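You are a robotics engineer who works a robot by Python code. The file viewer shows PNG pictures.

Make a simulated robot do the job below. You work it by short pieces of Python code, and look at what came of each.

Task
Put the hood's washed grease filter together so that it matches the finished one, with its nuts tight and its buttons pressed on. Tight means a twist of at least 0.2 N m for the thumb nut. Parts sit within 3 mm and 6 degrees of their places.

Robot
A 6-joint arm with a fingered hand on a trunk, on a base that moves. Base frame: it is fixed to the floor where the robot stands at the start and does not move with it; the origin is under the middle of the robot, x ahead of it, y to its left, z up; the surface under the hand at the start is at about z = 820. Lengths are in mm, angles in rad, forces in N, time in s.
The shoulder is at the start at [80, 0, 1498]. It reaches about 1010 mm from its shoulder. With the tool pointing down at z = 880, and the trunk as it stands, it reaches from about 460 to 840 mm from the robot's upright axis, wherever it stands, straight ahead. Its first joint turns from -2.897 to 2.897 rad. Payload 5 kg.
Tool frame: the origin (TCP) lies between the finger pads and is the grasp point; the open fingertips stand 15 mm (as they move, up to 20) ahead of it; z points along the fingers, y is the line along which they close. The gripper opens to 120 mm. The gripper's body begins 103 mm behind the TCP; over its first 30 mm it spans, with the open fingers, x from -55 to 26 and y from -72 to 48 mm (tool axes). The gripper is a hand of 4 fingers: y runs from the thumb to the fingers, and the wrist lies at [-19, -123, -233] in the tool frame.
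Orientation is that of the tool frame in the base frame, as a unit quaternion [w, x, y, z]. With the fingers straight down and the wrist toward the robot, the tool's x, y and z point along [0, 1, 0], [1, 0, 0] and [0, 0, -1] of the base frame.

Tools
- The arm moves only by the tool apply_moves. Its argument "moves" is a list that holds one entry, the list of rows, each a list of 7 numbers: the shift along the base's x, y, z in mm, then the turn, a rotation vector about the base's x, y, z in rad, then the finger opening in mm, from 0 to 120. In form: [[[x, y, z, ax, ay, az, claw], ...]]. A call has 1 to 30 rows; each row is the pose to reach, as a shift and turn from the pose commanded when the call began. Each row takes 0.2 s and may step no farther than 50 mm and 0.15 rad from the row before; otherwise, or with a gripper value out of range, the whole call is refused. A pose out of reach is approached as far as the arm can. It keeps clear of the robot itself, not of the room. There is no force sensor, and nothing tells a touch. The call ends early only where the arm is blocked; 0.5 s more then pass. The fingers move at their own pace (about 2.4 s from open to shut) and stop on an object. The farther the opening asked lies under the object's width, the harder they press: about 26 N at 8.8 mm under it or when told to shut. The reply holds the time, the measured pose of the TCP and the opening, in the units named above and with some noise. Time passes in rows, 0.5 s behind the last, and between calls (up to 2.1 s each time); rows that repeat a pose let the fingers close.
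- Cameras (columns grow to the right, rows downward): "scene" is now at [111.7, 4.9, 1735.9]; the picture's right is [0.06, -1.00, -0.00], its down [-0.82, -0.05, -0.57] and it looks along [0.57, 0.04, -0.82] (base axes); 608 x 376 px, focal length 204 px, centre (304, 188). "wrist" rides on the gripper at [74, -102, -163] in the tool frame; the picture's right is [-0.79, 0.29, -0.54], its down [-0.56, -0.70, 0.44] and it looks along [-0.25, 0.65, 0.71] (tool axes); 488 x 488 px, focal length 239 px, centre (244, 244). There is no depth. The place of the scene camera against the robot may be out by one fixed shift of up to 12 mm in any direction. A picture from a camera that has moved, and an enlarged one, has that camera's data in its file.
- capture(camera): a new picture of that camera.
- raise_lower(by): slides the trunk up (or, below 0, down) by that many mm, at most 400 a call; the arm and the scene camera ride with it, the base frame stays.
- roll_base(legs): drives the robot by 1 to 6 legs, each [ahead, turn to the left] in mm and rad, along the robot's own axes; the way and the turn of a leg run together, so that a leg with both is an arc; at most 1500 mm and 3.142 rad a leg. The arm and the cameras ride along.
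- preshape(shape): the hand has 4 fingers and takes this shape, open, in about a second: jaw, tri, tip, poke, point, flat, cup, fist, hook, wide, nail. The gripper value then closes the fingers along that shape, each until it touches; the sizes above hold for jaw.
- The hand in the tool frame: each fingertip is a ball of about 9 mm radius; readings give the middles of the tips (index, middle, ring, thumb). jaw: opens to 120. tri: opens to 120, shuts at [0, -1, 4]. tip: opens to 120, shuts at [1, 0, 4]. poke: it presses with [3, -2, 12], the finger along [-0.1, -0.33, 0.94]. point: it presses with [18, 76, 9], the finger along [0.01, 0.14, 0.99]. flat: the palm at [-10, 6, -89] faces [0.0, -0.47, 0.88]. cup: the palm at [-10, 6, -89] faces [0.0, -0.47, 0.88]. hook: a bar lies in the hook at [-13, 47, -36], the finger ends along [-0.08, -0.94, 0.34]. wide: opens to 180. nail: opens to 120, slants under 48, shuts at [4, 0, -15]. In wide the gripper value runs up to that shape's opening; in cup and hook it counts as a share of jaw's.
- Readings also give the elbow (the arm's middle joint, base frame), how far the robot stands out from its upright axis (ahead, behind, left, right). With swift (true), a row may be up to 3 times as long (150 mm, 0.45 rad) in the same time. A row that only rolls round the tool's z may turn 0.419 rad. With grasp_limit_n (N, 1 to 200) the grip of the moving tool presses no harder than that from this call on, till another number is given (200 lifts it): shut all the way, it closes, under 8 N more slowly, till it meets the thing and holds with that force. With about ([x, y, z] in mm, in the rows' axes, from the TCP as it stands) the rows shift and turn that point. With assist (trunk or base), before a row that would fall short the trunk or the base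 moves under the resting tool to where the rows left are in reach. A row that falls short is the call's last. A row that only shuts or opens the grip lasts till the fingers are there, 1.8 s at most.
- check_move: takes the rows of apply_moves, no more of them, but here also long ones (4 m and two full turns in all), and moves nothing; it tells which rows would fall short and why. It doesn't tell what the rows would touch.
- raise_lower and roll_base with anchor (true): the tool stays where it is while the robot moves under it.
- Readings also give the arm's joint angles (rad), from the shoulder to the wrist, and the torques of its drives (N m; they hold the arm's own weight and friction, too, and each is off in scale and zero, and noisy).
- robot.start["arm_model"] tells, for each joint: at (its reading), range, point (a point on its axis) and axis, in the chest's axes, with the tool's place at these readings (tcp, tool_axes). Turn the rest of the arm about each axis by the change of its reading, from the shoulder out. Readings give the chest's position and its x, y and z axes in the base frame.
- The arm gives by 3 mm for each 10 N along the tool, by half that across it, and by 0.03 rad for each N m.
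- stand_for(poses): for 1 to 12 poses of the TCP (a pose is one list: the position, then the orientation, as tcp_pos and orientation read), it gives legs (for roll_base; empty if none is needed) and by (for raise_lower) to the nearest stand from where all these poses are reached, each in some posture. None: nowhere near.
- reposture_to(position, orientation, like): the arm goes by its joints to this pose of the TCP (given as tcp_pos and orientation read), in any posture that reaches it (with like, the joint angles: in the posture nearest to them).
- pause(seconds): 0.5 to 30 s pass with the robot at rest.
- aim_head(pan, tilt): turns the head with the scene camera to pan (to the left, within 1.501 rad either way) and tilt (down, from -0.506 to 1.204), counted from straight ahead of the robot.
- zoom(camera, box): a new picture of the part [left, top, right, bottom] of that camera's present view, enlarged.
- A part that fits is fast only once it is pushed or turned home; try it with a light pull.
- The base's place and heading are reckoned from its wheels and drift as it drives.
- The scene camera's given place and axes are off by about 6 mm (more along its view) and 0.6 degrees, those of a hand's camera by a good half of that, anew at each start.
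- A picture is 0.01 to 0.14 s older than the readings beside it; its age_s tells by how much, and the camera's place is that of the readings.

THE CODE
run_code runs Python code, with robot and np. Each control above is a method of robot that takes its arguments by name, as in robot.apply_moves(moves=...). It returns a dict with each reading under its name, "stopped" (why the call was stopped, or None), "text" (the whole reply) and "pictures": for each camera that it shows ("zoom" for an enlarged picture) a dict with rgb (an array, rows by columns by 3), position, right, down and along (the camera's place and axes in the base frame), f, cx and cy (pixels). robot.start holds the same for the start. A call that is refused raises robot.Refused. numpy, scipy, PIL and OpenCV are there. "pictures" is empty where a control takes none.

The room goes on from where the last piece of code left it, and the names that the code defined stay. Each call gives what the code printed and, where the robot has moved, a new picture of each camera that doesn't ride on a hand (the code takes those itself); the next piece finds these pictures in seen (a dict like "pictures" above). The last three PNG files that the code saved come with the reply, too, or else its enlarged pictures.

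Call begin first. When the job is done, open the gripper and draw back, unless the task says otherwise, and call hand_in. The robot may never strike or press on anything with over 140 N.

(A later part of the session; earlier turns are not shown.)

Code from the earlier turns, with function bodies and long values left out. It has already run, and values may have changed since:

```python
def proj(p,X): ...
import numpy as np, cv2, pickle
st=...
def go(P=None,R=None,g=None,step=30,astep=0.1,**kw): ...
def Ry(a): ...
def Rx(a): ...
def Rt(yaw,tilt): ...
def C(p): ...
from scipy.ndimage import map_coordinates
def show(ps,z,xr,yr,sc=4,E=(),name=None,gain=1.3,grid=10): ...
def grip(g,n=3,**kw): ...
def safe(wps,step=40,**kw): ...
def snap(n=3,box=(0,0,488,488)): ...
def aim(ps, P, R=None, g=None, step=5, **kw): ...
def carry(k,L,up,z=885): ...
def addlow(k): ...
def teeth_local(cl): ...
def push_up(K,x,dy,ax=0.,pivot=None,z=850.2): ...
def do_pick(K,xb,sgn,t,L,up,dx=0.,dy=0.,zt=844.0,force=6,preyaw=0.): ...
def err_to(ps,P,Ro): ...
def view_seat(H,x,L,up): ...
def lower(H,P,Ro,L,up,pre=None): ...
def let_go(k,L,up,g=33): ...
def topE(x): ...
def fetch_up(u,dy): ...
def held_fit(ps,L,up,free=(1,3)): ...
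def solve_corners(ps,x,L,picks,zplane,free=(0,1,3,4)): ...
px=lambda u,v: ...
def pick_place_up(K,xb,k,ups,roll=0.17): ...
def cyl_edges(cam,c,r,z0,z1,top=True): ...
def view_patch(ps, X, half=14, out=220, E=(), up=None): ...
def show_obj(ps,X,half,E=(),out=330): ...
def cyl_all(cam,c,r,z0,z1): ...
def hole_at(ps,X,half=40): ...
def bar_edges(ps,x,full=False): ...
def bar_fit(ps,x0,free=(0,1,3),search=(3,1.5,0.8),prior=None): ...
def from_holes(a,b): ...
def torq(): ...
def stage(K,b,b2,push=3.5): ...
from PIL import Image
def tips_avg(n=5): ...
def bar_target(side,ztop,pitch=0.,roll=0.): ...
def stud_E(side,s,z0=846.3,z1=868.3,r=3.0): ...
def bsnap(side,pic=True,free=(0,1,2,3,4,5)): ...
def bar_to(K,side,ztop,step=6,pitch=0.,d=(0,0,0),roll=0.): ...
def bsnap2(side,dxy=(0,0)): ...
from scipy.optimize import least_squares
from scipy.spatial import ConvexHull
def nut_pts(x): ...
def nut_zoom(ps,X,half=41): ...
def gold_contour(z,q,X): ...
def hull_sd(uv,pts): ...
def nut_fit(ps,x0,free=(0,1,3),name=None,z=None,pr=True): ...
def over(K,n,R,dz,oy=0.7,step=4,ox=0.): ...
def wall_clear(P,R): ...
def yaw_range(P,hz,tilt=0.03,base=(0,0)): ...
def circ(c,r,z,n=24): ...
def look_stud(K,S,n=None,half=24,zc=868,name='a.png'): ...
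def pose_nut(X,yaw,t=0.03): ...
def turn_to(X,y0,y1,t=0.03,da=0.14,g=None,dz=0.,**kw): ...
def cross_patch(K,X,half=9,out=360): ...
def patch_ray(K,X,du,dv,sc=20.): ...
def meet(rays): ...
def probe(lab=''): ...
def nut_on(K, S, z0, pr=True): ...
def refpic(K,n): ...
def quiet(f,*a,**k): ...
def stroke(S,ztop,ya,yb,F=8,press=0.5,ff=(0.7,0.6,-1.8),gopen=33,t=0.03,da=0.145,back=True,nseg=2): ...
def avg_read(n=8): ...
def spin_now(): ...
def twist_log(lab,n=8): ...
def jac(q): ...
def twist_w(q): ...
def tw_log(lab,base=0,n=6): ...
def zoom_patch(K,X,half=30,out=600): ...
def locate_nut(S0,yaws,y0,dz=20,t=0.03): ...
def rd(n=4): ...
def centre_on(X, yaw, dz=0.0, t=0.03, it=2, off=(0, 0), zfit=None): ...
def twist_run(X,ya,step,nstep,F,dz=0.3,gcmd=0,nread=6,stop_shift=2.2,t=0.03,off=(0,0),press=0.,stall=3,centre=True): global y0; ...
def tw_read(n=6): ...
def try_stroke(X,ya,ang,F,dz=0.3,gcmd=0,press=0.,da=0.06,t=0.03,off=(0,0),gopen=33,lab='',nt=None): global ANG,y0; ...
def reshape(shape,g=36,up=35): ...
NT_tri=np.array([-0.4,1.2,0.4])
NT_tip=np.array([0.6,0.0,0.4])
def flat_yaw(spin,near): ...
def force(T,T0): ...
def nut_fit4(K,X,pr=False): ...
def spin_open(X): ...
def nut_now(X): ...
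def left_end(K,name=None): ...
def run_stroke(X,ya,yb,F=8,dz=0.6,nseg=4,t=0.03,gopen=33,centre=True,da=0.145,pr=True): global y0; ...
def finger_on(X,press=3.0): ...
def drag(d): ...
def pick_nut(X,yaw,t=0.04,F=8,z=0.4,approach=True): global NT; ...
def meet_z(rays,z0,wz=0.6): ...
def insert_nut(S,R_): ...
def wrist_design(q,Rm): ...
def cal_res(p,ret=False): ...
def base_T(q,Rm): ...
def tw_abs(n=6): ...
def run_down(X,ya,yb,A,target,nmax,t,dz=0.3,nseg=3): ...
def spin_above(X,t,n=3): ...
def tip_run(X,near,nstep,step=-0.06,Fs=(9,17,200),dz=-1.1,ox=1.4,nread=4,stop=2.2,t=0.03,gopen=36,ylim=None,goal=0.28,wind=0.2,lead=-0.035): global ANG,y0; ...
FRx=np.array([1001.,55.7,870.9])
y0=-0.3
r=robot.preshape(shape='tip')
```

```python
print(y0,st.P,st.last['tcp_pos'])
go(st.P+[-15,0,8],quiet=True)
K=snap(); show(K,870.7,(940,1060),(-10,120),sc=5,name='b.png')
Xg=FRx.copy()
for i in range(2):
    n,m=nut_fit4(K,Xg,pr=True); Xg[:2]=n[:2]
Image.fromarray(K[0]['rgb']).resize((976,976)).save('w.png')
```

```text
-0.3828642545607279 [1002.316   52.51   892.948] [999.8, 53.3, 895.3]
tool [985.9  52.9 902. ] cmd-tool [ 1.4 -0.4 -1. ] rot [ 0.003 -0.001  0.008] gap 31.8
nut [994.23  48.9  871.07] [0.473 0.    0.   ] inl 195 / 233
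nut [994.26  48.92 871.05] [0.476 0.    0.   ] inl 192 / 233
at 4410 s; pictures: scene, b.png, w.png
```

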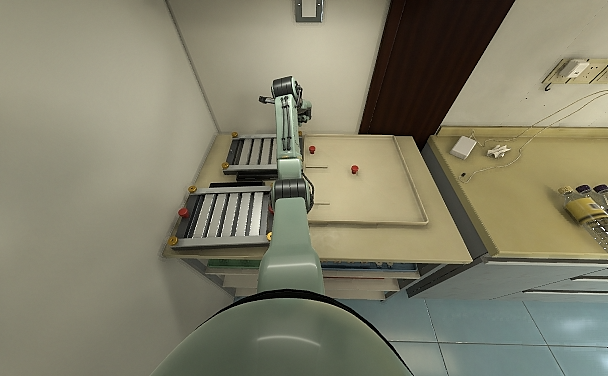

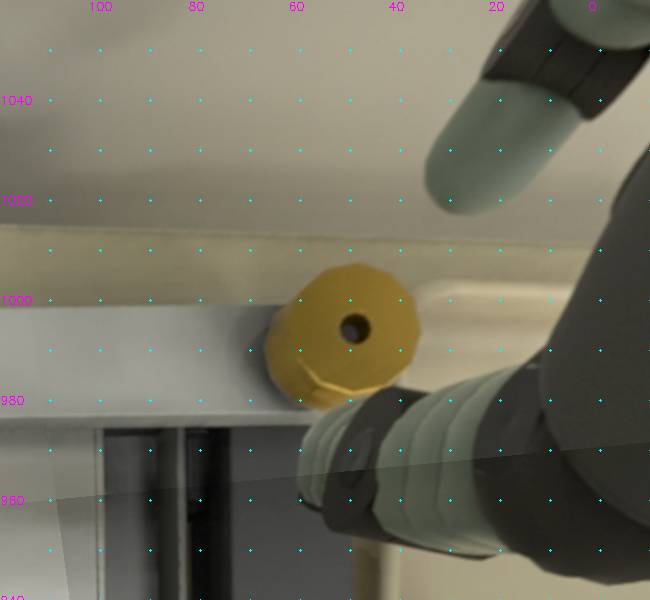

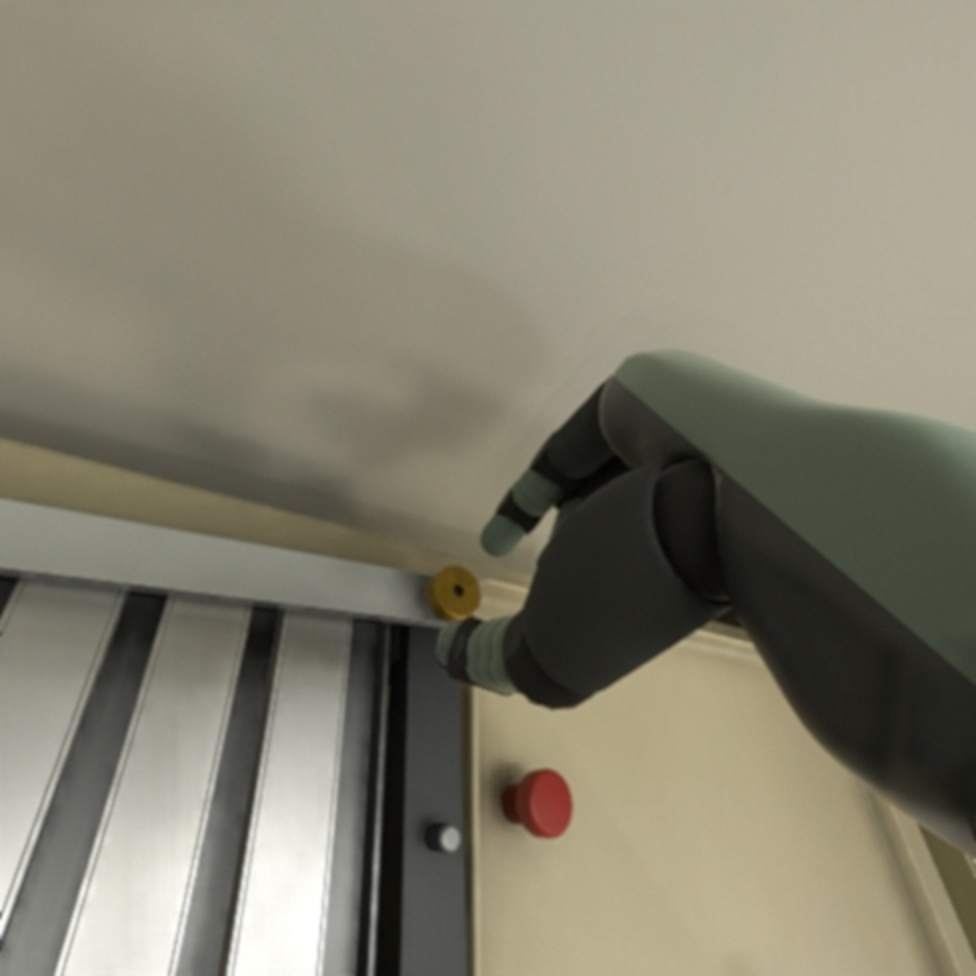

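```python
import inspect
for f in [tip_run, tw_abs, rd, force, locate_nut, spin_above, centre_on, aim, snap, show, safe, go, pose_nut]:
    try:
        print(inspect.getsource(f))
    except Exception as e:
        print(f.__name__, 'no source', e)
r=robot.capture(camera='scene')
from PIL import Image
Image.fromarray(r['pictures']['scene']['rgb']).resize((1216,752)).save('s.png')
r=robot.capture(camera='wrist')
Image.fromarray(r['pictures']['wrist']['rgb']).resize((976,976)).save('w.png')
print(r['text'])
```

```text
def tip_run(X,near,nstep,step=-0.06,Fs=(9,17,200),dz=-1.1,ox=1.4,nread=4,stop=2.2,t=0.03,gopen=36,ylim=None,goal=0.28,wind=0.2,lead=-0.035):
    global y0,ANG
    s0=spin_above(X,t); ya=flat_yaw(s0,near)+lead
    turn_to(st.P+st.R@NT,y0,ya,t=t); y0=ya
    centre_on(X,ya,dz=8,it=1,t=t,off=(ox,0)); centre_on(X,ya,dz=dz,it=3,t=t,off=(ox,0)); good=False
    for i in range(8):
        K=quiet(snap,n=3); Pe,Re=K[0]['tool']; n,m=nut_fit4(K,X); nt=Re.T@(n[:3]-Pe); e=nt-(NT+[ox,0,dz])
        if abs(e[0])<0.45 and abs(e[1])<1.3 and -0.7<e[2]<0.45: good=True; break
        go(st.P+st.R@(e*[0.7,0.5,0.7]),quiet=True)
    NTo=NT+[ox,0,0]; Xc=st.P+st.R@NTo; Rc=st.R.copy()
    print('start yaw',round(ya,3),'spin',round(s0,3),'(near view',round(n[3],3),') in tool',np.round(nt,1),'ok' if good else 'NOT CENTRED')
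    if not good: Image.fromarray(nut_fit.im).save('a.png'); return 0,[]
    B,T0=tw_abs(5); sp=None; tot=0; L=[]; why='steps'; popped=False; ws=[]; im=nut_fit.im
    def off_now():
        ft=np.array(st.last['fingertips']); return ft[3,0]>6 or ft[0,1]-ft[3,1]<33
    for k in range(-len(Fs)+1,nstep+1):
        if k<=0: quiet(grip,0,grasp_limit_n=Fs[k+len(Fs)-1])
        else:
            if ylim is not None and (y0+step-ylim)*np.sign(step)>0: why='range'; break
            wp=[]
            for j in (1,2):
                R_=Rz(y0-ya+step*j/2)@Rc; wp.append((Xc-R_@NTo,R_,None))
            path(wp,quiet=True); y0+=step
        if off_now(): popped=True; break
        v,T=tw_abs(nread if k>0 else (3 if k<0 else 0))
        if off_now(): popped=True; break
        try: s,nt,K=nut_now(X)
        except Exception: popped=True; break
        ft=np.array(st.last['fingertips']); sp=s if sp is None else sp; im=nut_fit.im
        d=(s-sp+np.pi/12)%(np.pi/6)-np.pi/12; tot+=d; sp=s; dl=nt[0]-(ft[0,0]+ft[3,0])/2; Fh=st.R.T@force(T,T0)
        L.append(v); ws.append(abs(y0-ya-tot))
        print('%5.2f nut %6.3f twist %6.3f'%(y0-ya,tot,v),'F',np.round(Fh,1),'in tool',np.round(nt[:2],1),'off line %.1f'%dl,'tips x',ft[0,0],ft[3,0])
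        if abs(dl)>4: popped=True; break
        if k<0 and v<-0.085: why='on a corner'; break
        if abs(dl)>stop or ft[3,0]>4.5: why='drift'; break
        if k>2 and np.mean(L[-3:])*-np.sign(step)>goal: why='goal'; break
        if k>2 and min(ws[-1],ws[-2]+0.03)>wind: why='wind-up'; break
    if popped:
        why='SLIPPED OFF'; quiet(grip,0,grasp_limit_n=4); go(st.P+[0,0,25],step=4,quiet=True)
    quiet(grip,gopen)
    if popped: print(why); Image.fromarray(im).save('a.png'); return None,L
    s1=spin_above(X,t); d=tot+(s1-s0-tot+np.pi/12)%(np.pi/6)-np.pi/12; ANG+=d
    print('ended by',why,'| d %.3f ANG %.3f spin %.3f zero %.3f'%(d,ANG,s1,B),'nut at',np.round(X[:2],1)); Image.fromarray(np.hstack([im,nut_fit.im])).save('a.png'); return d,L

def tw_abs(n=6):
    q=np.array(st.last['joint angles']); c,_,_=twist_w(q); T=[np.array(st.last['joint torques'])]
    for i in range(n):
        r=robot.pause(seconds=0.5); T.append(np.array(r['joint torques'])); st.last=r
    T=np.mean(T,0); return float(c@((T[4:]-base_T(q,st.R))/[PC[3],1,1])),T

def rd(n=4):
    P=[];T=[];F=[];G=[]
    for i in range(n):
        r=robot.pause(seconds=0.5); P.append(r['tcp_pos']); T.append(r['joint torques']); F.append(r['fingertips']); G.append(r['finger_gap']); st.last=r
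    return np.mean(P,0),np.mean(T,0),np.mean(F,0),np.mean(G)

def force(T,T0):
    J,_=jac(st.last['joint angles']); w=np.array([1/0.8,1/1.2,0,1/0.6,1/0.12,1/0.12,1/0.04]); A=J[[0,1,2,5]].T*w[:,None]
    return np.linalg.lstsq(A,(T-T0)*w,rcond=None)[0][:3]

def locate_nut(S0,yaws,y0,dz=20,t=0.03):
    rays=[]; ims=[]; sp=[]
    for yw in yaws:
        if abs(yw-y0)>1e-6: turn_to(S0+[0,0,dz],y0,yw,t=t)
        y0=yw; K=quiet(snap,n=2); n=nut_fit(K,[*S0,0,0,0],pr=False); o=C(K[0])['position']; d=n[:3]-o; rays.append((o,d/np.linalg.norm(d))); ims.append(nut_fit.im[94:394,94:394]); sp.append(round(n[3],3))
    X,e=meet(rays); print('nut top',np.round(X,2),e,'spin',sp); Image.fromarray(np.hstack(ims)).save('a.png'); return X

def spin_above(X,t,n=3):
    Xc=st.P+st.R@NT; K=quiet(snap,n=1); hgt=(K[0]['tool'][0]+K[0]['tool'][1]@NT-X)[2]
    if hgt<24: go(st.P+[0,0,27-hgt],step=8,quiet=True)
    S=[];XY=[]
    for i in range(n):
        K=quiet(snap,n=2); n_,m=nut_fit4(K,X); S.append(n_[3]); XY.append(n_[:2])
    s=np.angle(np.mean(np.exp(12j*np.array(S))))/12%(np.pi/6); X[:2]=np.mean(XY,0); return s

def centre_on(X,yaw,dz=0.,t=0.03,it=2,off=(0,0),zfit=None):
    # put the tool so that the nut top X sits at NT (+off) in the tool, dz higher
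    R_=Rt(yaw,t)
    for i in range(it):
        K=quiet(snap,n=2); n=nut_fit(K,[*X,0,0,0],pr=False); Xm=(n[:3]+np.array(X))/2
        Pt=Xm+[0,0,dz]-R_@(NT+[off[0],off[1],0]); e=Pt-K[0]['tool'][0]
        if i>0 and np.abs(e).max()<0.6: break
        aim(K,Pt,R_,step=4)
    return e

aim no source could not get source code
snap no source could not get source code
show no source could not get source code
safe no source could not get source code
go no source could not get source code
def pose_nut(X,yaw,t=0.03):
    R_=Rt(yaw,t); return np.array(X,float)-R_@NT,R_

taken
at 4410 s; pictures: s.png, w.png
```

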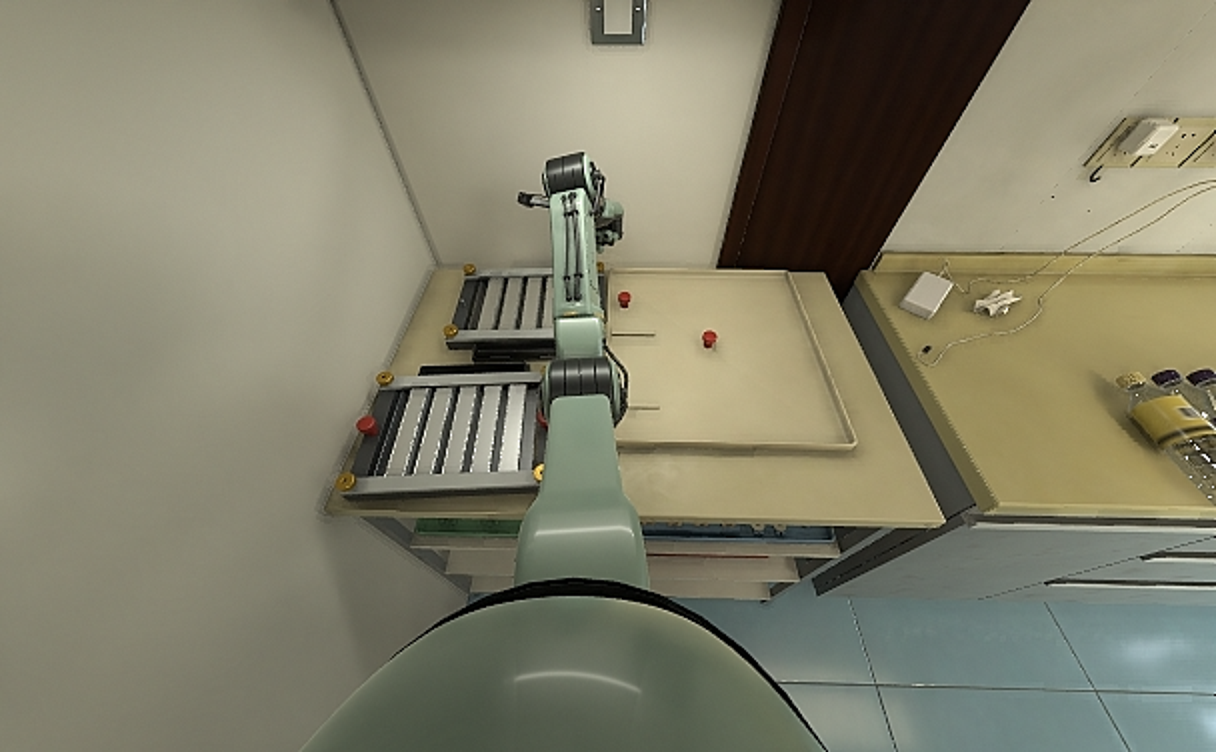

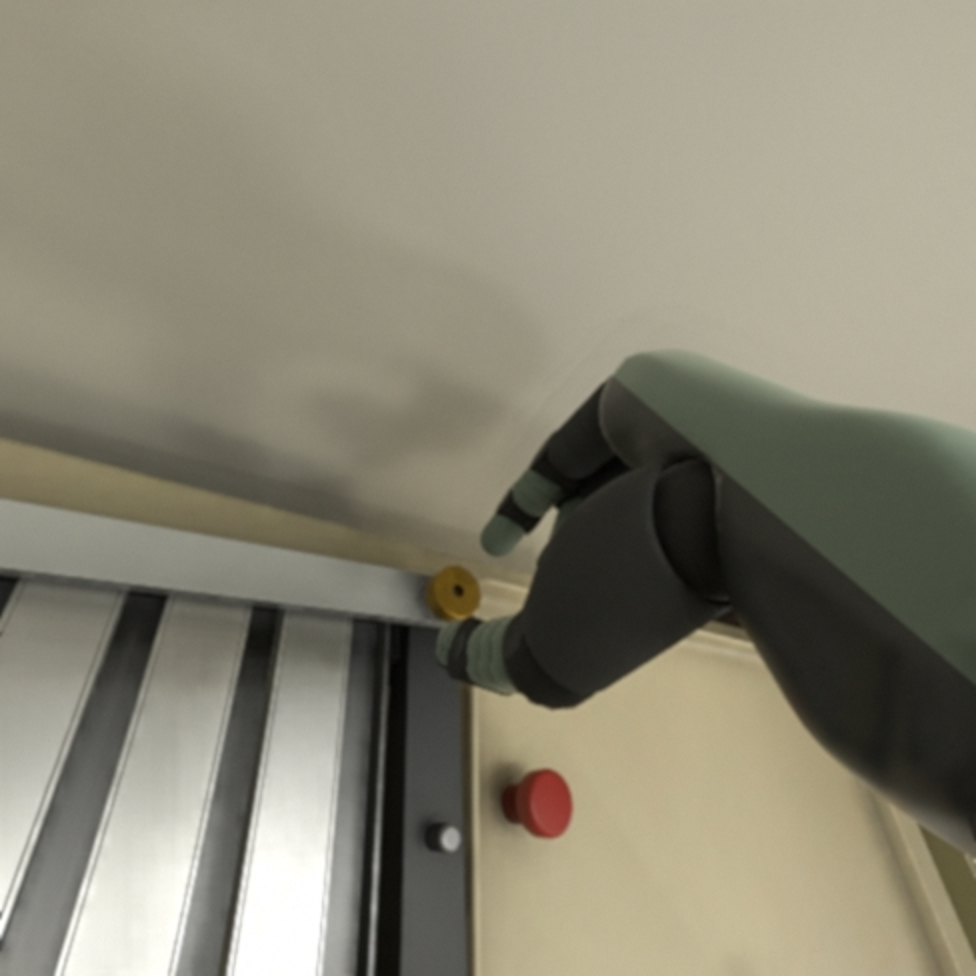

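```python
import re as _re
def find_src(name):
    out=None
    for k in ['src']+['src%d'%i for i in range(2,29)]+['src24b']:
        s_=globals().get(k)
        if isinstance(s_,str):
            m_=_re.search(r'^def %s\(.*?(?=^\S|\Z)'%name, s_[:], _re.S|_re.M)
            for m_ in _re.finditer(r'^def %s\(.*\n(?:[ \t]+.*\n?|\n)*'%name, s_, _re.M): out=m_.group(0)
    return out
for n in ['go','path','safe','ok_path','snap','aim','view_patch','trunk_to','grip','fpt','Rt','cyl_edges','show']:
    print(find_src(n))
```

```text
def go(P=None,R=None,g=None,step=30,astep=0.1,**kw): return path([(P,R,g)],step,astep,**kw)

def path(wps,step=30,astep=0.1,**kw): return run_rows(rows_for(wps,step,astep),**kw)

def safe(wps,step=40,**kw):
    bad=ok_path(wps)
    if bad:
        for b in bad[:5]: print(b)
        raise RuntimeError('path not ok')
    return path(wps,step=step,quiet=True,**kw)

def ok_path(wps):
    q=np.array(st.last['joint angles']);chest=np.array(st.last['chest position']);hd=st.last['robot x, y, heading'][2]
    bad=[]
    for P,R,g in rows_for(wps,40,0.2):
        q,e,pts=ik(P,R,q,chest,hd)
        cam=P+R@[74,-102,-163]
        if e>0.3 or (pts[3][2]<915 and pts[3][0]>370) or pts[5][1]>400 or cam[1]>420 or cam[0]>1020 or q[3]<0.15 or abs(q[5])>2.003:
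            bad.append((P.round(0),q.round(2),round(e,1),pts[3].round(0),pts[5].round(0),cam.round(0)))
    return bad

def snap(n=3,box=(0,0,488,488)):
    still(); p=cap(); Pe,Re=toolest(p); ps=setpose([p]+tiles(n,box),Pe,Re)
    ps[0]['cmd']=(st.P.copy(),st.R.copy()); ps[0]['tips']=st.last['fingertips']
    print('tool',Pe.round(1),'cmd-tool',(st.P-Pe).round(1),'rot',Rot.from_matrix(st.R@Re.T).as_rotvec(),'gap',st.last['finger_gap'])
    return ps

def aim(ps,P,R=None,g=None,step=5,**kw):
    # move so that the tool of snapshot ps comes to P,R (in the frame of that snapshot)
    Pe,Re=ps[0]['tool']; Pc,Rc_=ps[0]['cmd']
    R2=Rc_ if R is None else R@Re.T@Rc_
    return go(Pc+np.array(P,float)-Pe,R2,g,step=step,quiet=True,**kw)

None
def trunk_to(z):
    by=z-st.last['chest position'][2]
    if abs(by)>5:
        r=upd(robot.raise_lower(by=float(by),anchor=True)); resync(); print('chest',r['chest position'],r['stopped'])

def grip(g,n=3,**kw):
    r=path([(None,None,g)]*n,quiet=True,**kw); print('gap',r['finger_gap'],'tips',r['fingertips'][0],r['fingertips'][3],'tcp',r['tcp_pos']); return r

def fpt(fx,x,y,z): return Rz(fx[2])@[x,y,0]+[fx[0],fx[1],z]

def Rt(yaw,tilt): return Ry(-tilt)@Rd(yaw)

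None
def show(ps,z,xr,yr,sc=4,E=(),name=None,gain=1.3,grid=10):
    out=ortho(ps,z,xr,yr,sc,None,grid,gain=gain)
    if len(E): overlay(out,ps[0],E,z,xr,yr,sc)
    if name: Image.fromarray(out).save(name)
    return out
at 4410 s; pictures: none, as the robot has not moved
```

```python
FRx=np.array([994.3,48.9,870.7])
print(find_src('toolest')); print(find_src('Rd'))
safe([(np.array([975,52,950.]),None,None),(np.array([897,50,950.]),Rt(0.0,0.03),None)],step=25)
r=robot.preshape(shape='tri'); st.g=120; st.last=r; NT=NT_tri; quiet(grip,36); y0=0.0
K=snap(3)
show(K,860,(840,960),(-50,110),5,name='a.png')
Image.fromarray(K[0]['rgb']).resize((976,976)).save('w.png'); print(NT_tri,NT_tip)
```

```text
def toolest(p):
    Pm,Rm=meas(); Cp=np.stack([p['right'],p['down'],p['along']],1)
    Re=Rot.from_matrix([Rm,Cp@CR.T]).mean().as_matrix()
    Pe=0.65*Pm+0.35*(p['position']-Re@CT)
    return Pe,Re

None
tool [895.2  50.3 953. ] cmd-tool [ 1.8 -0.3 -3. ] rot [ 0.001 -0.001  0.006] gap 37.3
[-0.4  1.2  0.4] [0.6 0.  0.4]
at 4416 s; pictures: scene, a.png, w.png
```

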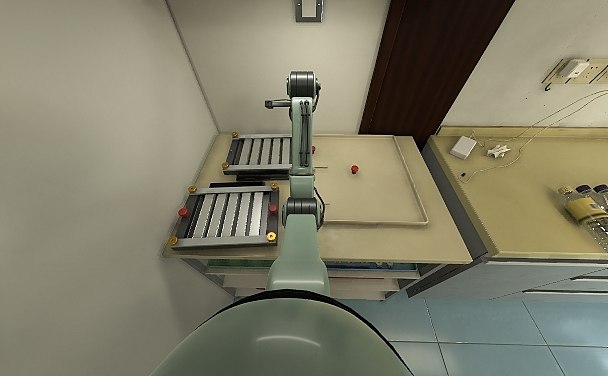

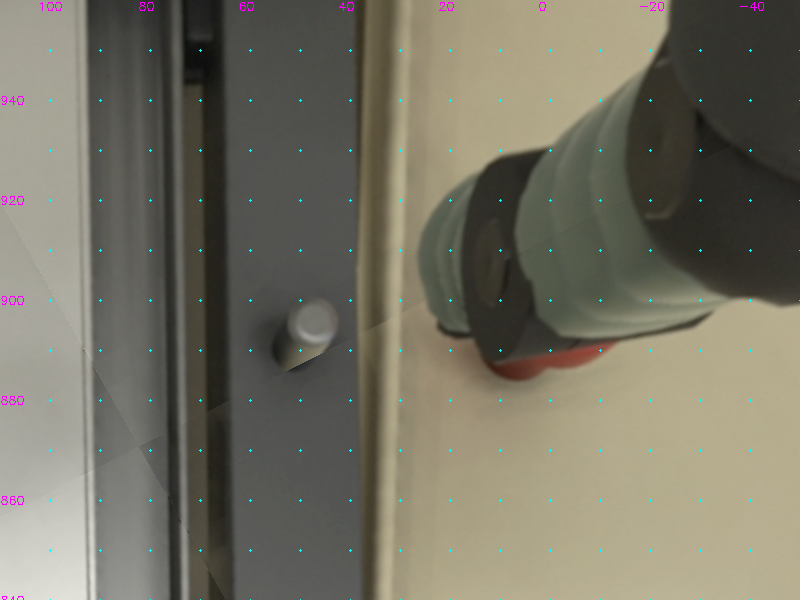

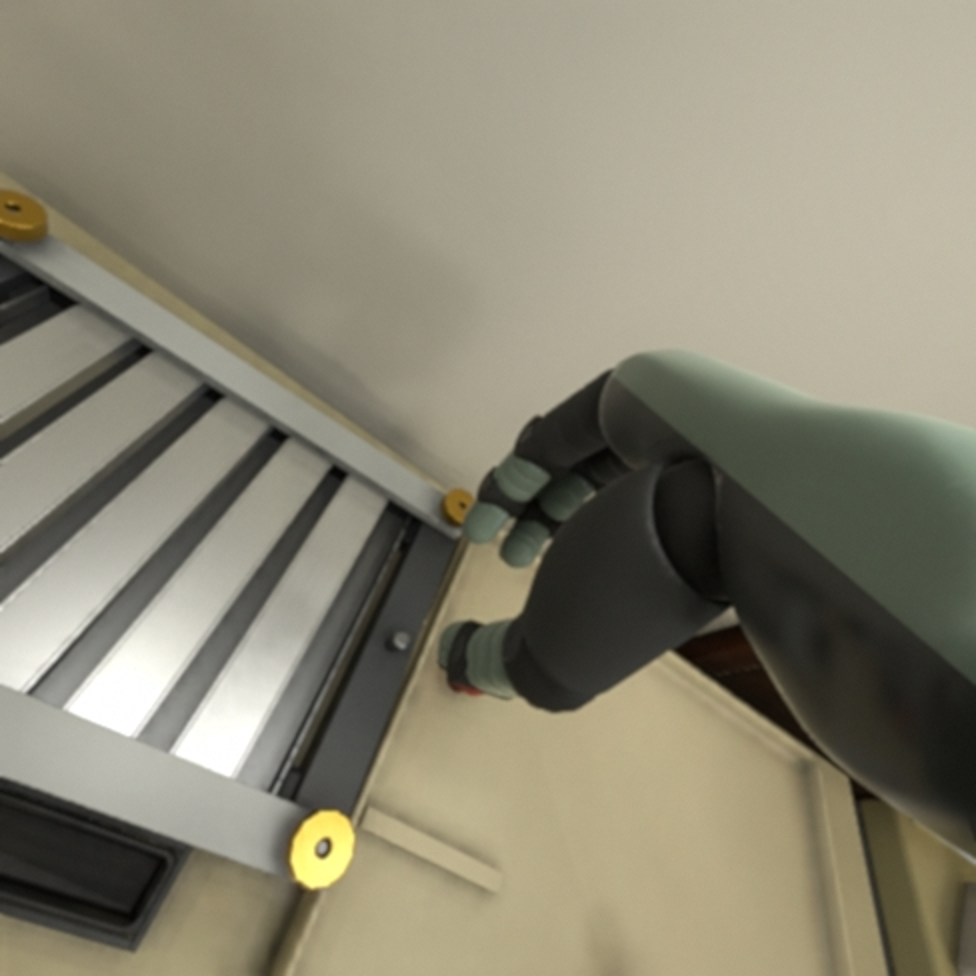

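```python
PRx=np.array([895.5,47.5,859.5])
safe([(*pose_nut([897,-10,900.],0.0,0.03),40)],step=20)
K=snap(3)
a=show(K,856,(860,940),(-50,70),6)
b=zoom_patch(K,np.array([897,-8,845.]),half=30,out=480)
Image.fromarray(a).save('a.png'); Image.fromarray(b).save('b.png')
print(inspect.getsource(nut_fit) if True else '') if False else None
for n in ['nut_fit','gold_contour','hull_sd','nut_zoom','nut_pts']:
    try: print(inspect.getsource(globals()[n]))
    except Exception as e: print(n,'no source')
```

```text
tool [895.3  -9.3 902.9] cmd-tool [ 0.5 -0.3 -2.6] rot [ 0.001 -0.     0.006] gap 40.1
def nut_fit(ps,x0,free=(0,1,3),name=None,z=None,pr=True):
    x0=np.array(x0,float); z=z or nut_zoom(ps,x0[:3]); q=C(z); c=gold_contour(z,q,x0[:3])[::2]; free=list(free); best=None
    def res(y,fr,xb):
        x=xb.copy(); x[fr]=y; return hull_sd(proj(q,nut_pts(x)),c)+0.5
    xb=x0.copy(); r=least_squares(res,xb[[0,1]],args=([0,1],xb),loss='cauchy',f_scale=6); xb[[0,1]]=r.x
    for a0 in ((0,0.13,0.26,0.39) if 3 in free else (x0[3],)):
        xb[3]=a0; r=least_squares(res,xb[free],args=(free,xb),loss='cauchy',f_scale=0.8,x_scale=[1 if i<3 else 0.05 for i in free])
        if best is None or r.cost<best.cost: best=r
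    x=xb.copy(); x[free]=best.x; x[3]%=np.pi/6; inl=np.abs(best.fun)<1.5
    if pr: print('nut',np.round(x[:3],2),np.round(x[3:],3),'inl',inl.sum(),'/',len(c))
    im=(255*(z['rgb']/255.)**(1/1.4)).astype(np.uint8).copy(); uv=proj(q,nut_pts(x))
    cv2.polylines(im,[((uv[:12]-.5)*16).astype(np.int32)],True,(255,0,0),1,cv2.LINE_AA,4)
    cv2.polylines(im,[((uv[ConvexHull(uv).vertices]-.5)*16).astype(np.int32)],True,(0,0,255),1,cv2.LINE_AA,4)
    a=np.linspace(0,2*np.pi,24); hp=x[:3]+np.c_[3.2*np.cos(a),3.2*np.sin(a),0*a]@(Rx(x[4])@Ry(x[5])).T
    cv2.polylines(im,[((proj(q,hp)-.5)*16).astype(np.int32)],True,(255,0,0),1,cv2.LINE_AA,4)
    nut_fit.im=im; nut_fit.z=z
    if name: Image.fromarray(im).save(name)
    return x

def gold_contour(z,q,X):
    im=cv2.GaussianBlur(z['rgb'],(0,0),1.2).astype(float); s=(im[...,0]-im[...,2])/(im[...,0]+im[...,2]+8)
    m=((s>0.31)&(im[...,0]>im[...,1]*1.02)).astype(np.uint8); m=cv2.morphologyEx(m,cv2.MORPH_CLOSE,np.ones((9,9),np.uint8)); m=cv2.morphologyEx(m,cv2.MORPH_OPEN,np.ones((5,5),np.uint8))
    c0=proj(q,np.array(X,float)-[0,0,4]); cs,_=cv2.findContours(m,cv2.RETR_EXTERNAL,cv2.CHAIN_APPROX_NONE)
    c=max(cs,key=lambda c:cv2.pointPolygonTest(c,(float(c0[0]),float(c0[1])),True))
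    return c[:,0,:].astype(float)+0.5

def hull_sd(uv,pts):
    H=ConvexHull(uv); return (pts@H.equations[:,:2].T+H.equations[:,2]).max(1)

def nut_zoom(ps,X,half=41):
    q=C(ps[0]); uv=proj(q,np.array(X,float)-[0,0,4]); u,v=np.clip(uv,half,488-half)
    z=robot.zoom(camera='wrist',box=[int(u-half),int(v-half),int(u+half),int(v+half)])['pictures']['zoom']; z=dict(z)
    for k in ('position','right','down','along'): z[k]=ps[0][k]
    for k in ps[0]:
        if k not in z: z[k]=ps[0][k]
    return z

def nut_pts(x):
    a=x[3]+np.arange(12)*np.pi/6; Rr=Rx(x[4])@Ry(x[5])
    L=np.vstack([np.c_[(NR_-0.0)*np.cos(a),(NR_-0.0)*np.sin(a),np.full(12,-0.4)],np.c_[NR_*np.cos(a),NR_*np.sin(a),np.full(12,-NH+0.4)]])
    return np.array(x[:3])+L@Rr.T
at 4417 s; pictures: scene, a.png, b.png
```

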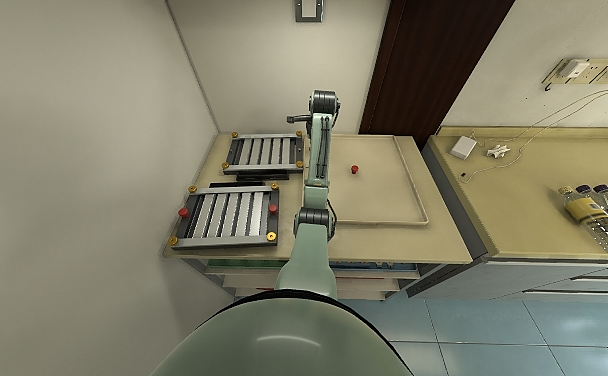

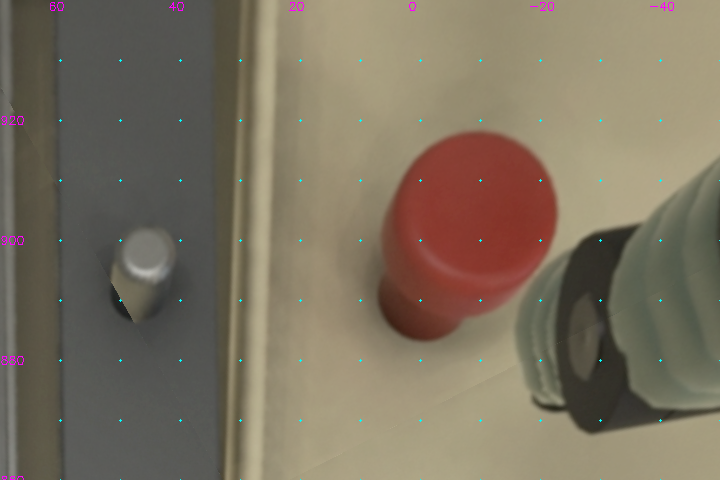

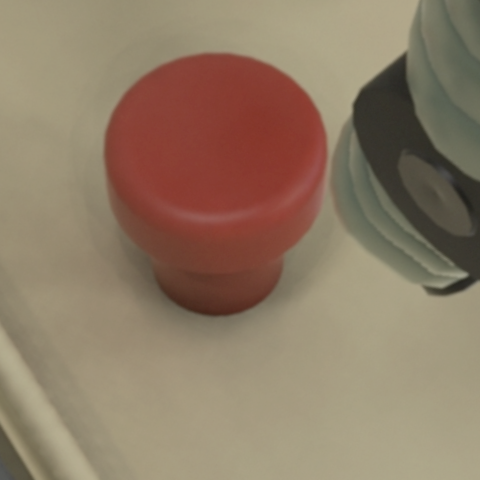

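```python
KS=np.array([13.5,12.0,8.5,30.0,1.5])  # head r, head h, stem r, total h, edge radius
def knob_pts(x,ks=None):
    RH,HH,RS,HT,e=KS if ks is None else ks; a=np.arange(40)*np.pi/20; Rr=Rx(x[3])@Ry(x[4])
    ring=lambda r,z: np.c_[r*np.cos(a),r*np.sin(a),np.full(40,z)]
    H_=np.vstack([ring(RH-e+e*np.sin(b),-e+e*np.cos(b)) for b in (0.3,0.8,1.3)]+[ring(RH-e+e*np.sin(b),-HH+e-e*np.cos(b)) for b in (0.3,0.8,1.3)])
    S_=np.vstack([ring(RS,-HH),ring(RS,-HT+0.3)])
    return np.array(x[:3])+H_@Rr.T,np.array(x[:3])+S_@Rr.T
def knob_zoom(ps,X,half=46):
    q=C(ps[0]); uv=proj(q,np.array(X,float)-[0,0,12]); u,v=np.clip(uv,half,488-half)
    z=dict(robot.zoom(camera='wrist',box=[int(u-half),int(v-half),int(u+half),int(v+half)])['pictures']['zoom'])
    for k in ('position','right','down','along'): z[k]=ps[0][k]
    for k in ps[0]:
        if k not in z: z[k]=ps[0][k]
    return z
def red_contour(z,q,X):
    im=cv2.GaussianBlur(z['rgb'],(0,0),1.2).astype(float); s=(im[...,0]-im[...,1])/(im[...,0]+im[...,1]+8)
    m=(s>0.17).astype(np.uint8); m=cv2.morphologyEx(m,cv2.MORPH_CLOSE,np.ones((9,9),np.uint8)); m=cv2.morphologyEx(m,cv2.MORPH_OPEN,np.ones((5,5),np.uint8))
    c0=proj(q,np.array(X,float)-[0,0,4]); cs,_=cv2.findContours(m,cv2.RETR_EXTERNAL,cv2.CHAIN_APPROX_NONE)
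    c=max(cs,key=lambda c:cv2.pointPolygonTest(c,(float(c0[0]),float(c0[1])),True)); c=c[:,0,:].astype(float)+0.5
    # refine: edge where R-G is half way between inside and outside
    D=im[...,0]-im[...,1]; t=np.roll(c,-5,0)-np.roll(c,5,0); nrm=np.c_[-t[:,1],t[:,0]]; nrm/=np.linalg.norm(nrm,axis=1)[:,None]+1e-9
    ss=np.arange(-7,7.01,0.5); Pq=c[:,None,:]+ss[None,:,None]*nrm[:,None,:]; V_=map_coordinates(D,[Pq[...,1]-.5,Pq[...,0]-.5],order=1,mode='nearest')
    lo=V_[:,:3].mean(1); hi=V_[:,-3:].mean(1); fr=np.clip((V_-lo[:,None])/((hi-lo)[:,None]+1e-9),0,1); off=7-fr.mean(1)*14
    return c+off[:,None]*nrm
def knob_sd(q,x,c,ks=None):
    H_,S_=knob_pts(x,ks); return np.minimum(hull_sd(proj(q,H_),c),hull_sd(proj(q,S_),c))
def knob_draw(z,x):
    q=C(z); im=(255*(z['rgb']/255.)**(1/1.4)).astype(np.uint8).copy()
    for P_,col in zip(knob_pts(x),((0,0,255),(0,200,0))):
        uv=proj(q,P_); cv2.polylines(im,[((uv[ConvexHull(uv).vertices]-.5)*16).astype(np.int32)],True,col,1,cv2.LINE_AA,4)
    return im
def knob_fit(ps,x0,free=(0,1),z=None,pr=True):
    x0=np.array(list(x0)+[0,0] if len(x0)==3 else x0,float); z=z or knob_zoom(ps,x0[:3]); q=C(z); c=red_contour(z,q,x0[:3])[::2]; xb=x0.copy()
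    def res(y,fr):
        x=xb.copy(); x[fr]=y; return knob_sd(q,x,c)
    for fr,fs in (([0,1],6),(list(free),2),(list(free),0.8)):
        r=least_squares(res,xb[fr],args=(fr,),loss='cauchy',f_scale=fs,x_scale=[1 if i<3 else 0.05 for i in fr]); xb[fr]=r.x
    if pr: print('knob',np.round(xb[:3],2),np.round(xb[3:],3),'inl',(np.abs(r.fun)<1.5).sum(),'/',len(c))
    knob_fit.im=knob_draw(z,xb); knob_fit.z=z; knob_fit.c=c; return xb
B1x=np.array([905.,-10,855.5]); VK=[]
x=knob_fit(K,B1x); VK.append((knob_fit.z,knob_fit.c))
for yw in (-0.6,-1.1):
    turn_to(np.array([*B1x[:2],900.]),y0,yw); y0=yw; K=snap(2); x=knob_fit(K,B1x); VK.append((knob_fit.z,knob_fit.c))
def resk(y): 
    return np.concatenate([knob_sd(C(z),[y[0]+y[8+2*i],y[1]+y[9+2*i],y[2],0,0],c,y[3:8]) for i,(z,c) in enumerate(VK)]+[y[8:]*6])
r_=least_squares(resk,[*x[:3],*KS,0,0,0,0,0,0],loss='cauchy',f_scale=1.0); print(np.round(r_.x,2),(np.abs(r_.fun)<1.5).mean())
KS=r_.x[3:8].copy(); B1x=r_.x[:3].copy()
Image.fromarray(np.hstack([knob_draw(z,[B1x[0]+r_.x[8+2*i],B1x[1]+r_.x[9+2*i],B1x[2],0,0]) for i,(z,c) in enumerate(VK)])).save('a.png')
```

```text
knob [905.66 -10.27 855.5 ] [0. 0.] inl 215 / 225
tool [902.6  -8.  903.1] cmd-tool [ 1.6 -1.  -2.8] rot [0.    0.001 0.002] gap 40.1
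knob [905.48  -9.03 855.5 ] [0. 0.] inl 199 / 227
tool [903.6  -7.4 903.2] cmd-tool [ 1.2 -1.3 -2.8] rot [-0.002 -0.002  0.007] gap 40.1
knob [905.32  -8.53 855.5 ] [0. 0.] inl 193 / 227
[905.34  -8.7  856.55  13.68  12.56   8.64  30.07   2.71   0.01  -1.37  -0.01  -0.03  -0.     0.48] 0.9094890510948905
at 4421 s; pictures: scene, a.png
```

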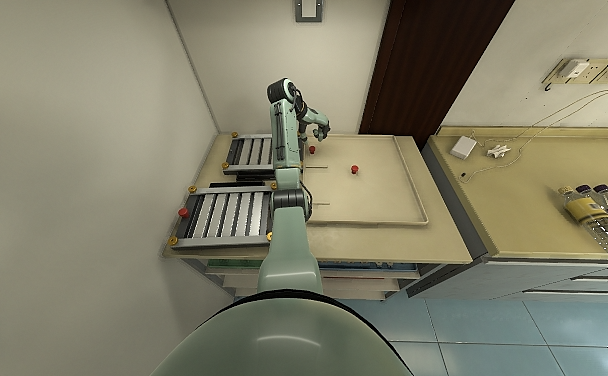

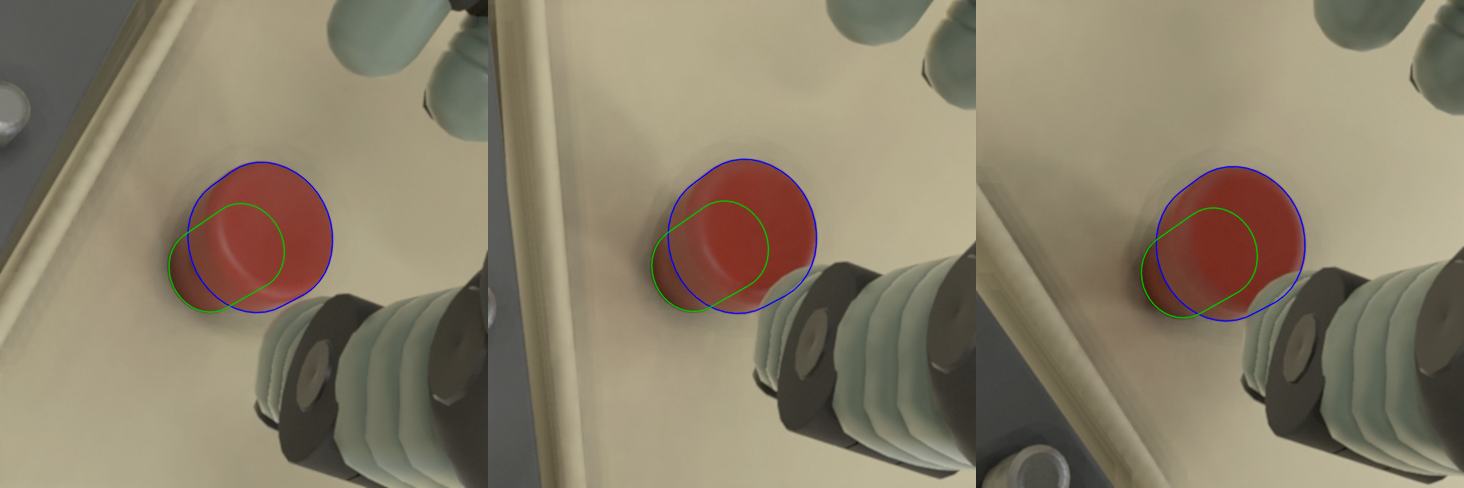

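```python
KT=np.array([-0.2,1.2,-1.3])   # button top in the tool
def centre_knob(X,yaw,dz,t=0.03,it=2):
    R_=Rt(yaw,t)
    for i in range(it+1):
        K=quiet(snap,n=2); x=knob_fit(K,X,pr=False); Pe,Re=K[0]['tool']; Pt=x[:3]+[0,0,dz]-R_@KT; e=Pt-Pe
        print('  knob',np.round(x[:2],1),'err',np.round(e,1))
        if i==it or (i>0 and np.abs(e).max()<0.5): break
        aim(K,Pt,R_,step=5)
    return x,K
B1x[2]=855.9
turn_to(np.array([*B1x[:2],900.]),y0,0.0); y0=0.0
x,K=centre_knob(B1x,0.0,16,it=1)
x,K=centre_knob(B1x,0.0,0,it=2)
Pe,Re=K[0]['tool']; print('in tool',np.round(Re.T@(x[:3]-Pe),1),st.last['fingertips']); Image.fromarray(knob_fit.im).save('a.png')
```

```text
knob [905.7  -9.2] err [  2.7  -1.  -33.2]
  knob [906.   -9.2] err [-1.   0.5  1.2]
  knob [906.   -9.2] err [ -1.    0.5 -14.8]
  knob [906.1  -9.5] err [-0.1 -0.6  0. ]
  knob [905.1  -9.6] err [ 0.2  0.1 -0.4]
in tool [-0.1  1.4 -0.9] [[11.2, 29.3, 5.8], [-11.3, 29.6, 4.5], [-33.0, -8.5, -66.3], [0.4, -30.7, 3.2]]
at 4429 s; pictures: scene, a.png
```

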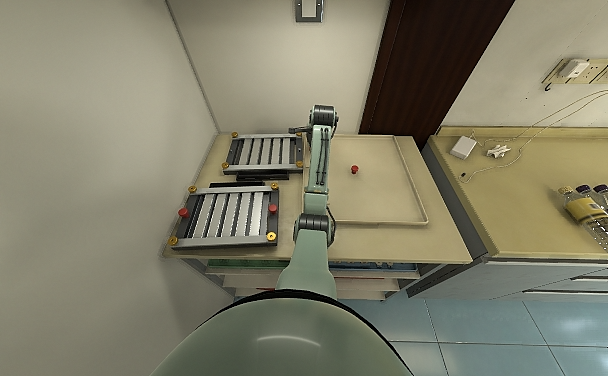

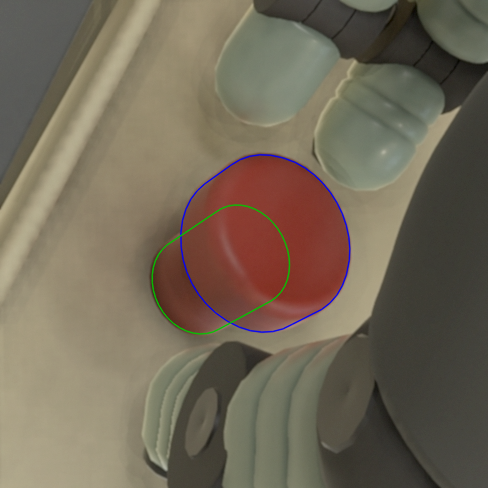

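```python
grip(0,grasp_limit_n=7)
K=snap(2); x=knob_fit(K,x,free=(0,1,3,4)); i0=knob_fit.im; Pe,Re=K[0]['tool']; kt=Re.T@(x[:3]-Pe); print('in tool',kt.round(2),st.last['fingertips'])
go(st.P+[0,0,8],step=4,quiet=True); go(st.P+[0,0,44],step=8,quiet=True)
K=snap(2); Pe,Re=K[0]['tool']; x=knob_fit(K,[*(Pe+Re@kt),x[3],x[4]],free=(0,1,3,4)); print('in tool',(Re.T@(x[:3]-Pe)).round(2),st.last['fingertips'])
x2=knob_fit(K,x,free=(0,1,2,3,4),z=knob_fit.z); print('in tool',(Re.T@(x2[:3]-Pe)).round(2))
Image.fromarray(np.hstack([i0,knob_fit.im])).save('a.png')
```

```text
gap 17.7 tips [10.7, 17.8, 4.2] [0.3, -21.4, 3.8] tcp [903.8, -9.3, 855.4]
tool [903.7  -9.5 855.4] cmd-tool [ 2.1  0.  -3.1] rot [-0.002 -0.005  0.006] gap 17.6
knob [905.46 -10.06 855.9 ] [0.002 0.007] inl 181 / 271
in tool [-0.58  1.79 -0.46] [[10.7, 17.8, 4.2], [-11.5, 17.8, 4.9], [-32.9, -6.5, -76.4], [0.3, -21.4, 3.8]]
tool [904.8  -9.2 907.4] cmd-tool [ 1.  -0.2 -3.1] rot [-0.001 -0.006  0.005] gap 17.3
knob [906.75  -9.74 907.88] [-0.014  0.029] inl 168 / 267
in tool [-0.54  1.96 -0.45] [[10.7, 17.8, 4.2], [-11.7, 18.2, 3.7], [-33.4, -4.8, -76.8], [0.3, -21.4, 3.8]]
knob [905.45  -9.14 909.27] [-0.019  0.008] inl 174 / 267
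in tool [ 0.06  0.7  -1.87]
at 4434 s; pictures: scene, a.png
```

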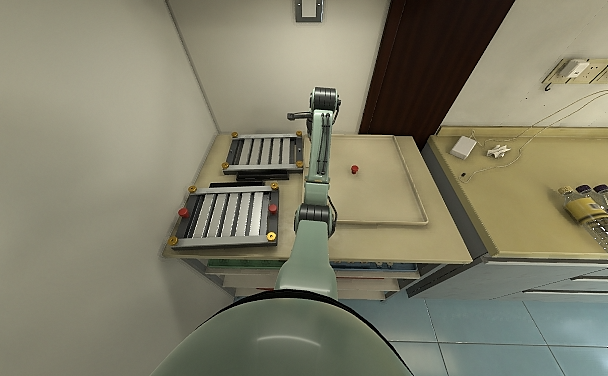

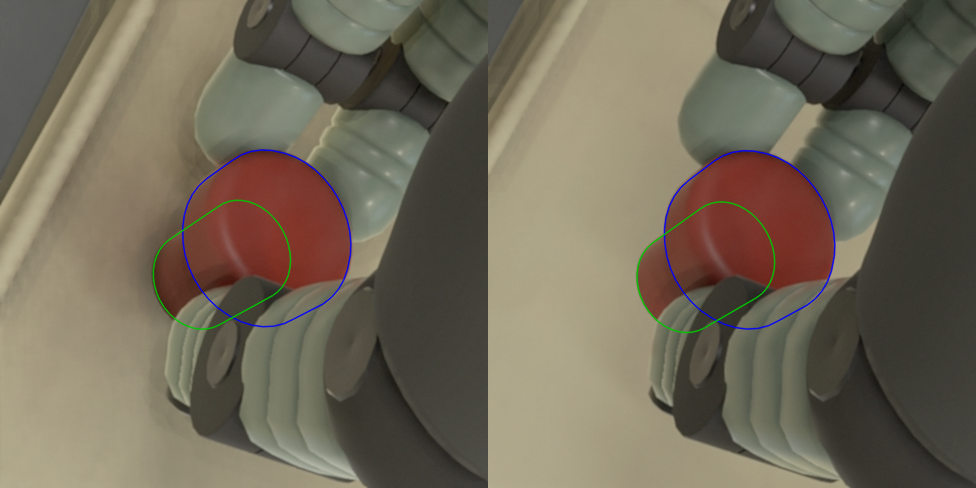

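```python
KH=np.array([-0.35,1.35,-1.1]); NT=KH.copy()
safe([(*pose_nut([PRx[0],PRx[1],912.],0.0,0.03),None)],step=12)
KP=[];ims=[]
for yw in (0.0,0.8,-0.8):
    if yw!=y0: turn_to(np.array([PRx[0],PRx[1],912.]),y0,yw,da=0.1); y0=yw
    K=snap(2); Kz=[K[0],knob_zoom(K,PRx+[0,0,12],half=41)]; KP.append(Kz); ims.append(cross_patch(Kz,PRx,half=9,out=360))
Image.fromarray(np.hstack(ims)).save('a.png')
```

```text
tool [892.7  46.9 913.4] cmd-tool [ 1.5  1.  -2.5] rot [0.002 0.    0.006] gap 17.2
tool [893.   46.6 914.3] cmd-tool [ 1.3  0.2 -3.5] rot [-0.002  0.003  0.006] gap 17.2
tool [893.5  49.3 913.1] cmd-tool [ 1.3 -0.6 -2.2] rot [-0.002 -0.001  0.006] gap 17.5
at 4442 s; pictures: scene, a.png
```

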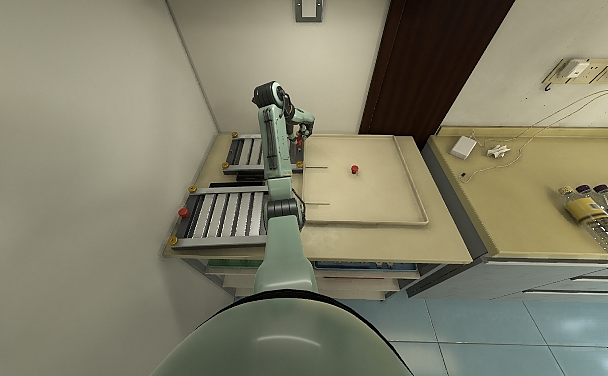

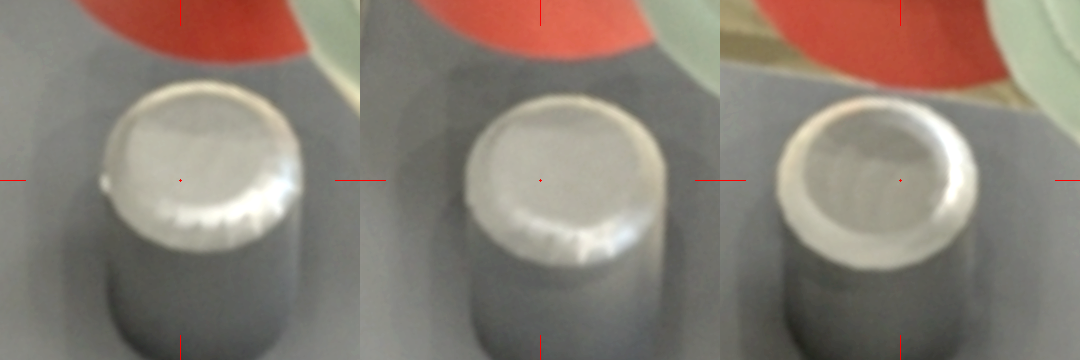

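```python
rays=[patch_ray(K_,PRx,du,dv) for K_,(du,dv) in zip(KP,[(24,-28),(26,-12),(-23,-8)])]
print(meet(rays)); PRt,e=meet_z(rays,859.3); print(PRt,e)
turn_to(np.array([PRt[0],PRt[1],912.]),y0,0.0,da=0.1); y0=0.0
R_=Rt(0.0,0.03); K=snap(2); Pe,Re=K[0]['tool']
x=knob_fit(K,[*(Pe+Re@KH),0,0],free=(0,1,3,4)); print('in tool',(Re.T@(x[:3]-Pe)).round(2)); i0=knob_fit.im
Kz=[K[0],knob_zoom(K,PRt+[0,0,12],half=41)]
Image.fromarray(np.hstack([i0,cross_patch(Kz,PRt,half=12.2,out=488)])).save('a.png')
```

```text
(array([896.77 ,  46.122, 858.652]), [0.83, 0.34, 0.56])
[896.615  46.225 859.065] [0.8, 0.17, 0.71]
tool [893.5  47.1 913.4] cmd-tool [ 1.8 -0.5 -2.5] rot [-0.002 -0.006  0.005] gap 17.6
knob [894.82  47.03 914.52] [-0.004  0.024] inl 151 / 272
in tool [-0.06  1.36 -1.1 ]
at 4445 s; pictures: scene, a.png
```

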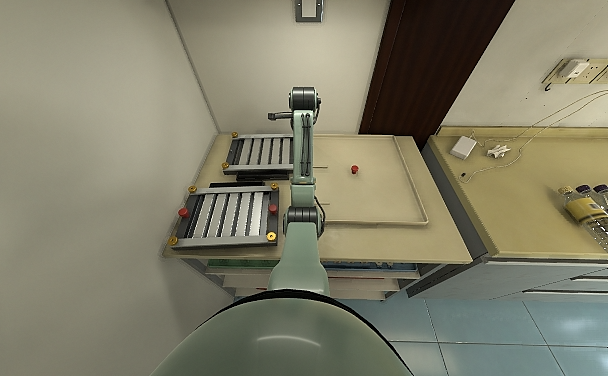

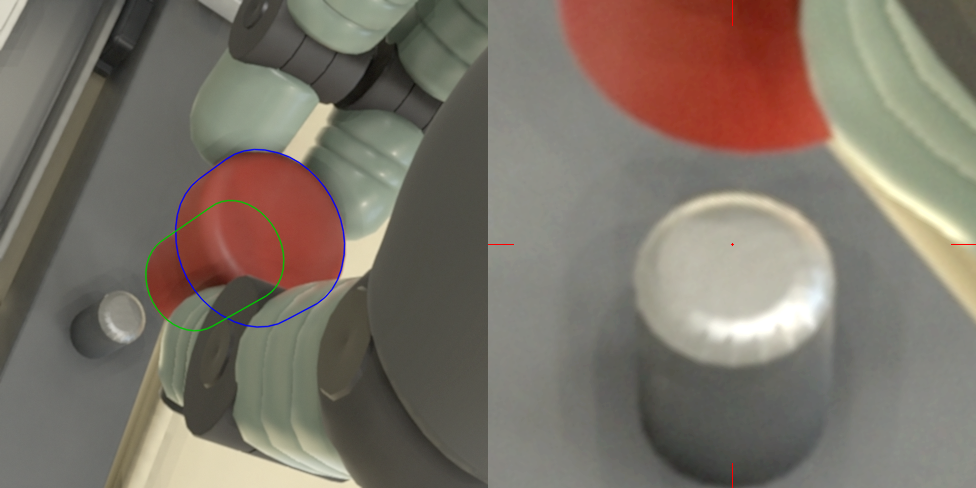

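```python
def knob_now(K):
    Pe,Re=K[0]['tool']; x=knob_fit(K,[*(Pe+Re@KH),0,0],free=(0,1,3,4),pr=False); Bt=x[:3]+(Rx(x[3])@Ry(x[4]))@[0,0,-30.]; return x,Bt
def align_knob(Pin,R_,hgt=4,it=3):
    for i in range(it+1):
        K=quiet(snap,n=2); x,Bt=knob_now(K); e=Pin+[0,0,hgt]-Bt; print('  offset',np.round(e,1),'tilt',np.round(x[3:],3))
        if i==it or (i>0 and np.abs(e).max()<0.45): break
        go(st.P+e*([1,1,1] if i==0 else [0.7,0.7,0.7]),step=4,quiet=True)
    Image.fromarray(np.hstack([knob_fit.im,view_patch([K[0],knob_fit.z],Pin,half=16,out=488,E=circ(Pin,5,Pin[2]-1.2)+circ(Pin,5,Pin[2]-13))])).save('a.png'); return K
PRt=np.array([896.5,46.4,859.0])
K=align_knob(PRt,R_)
```

```text
offset [  2.4  -0.5 -21.5] tilt [-0.003  0.024]
  offset [-0.2  0.9  0.7] tilt [-0.003  0.028]
  offset [ 0.4  0.5 -0.9] tilt [-0.001  0.058]
  offset [ 0.8  0.5 -0.5] tilt [0.001 0.061]
at 4449 s; pictures: scene, a.png
```

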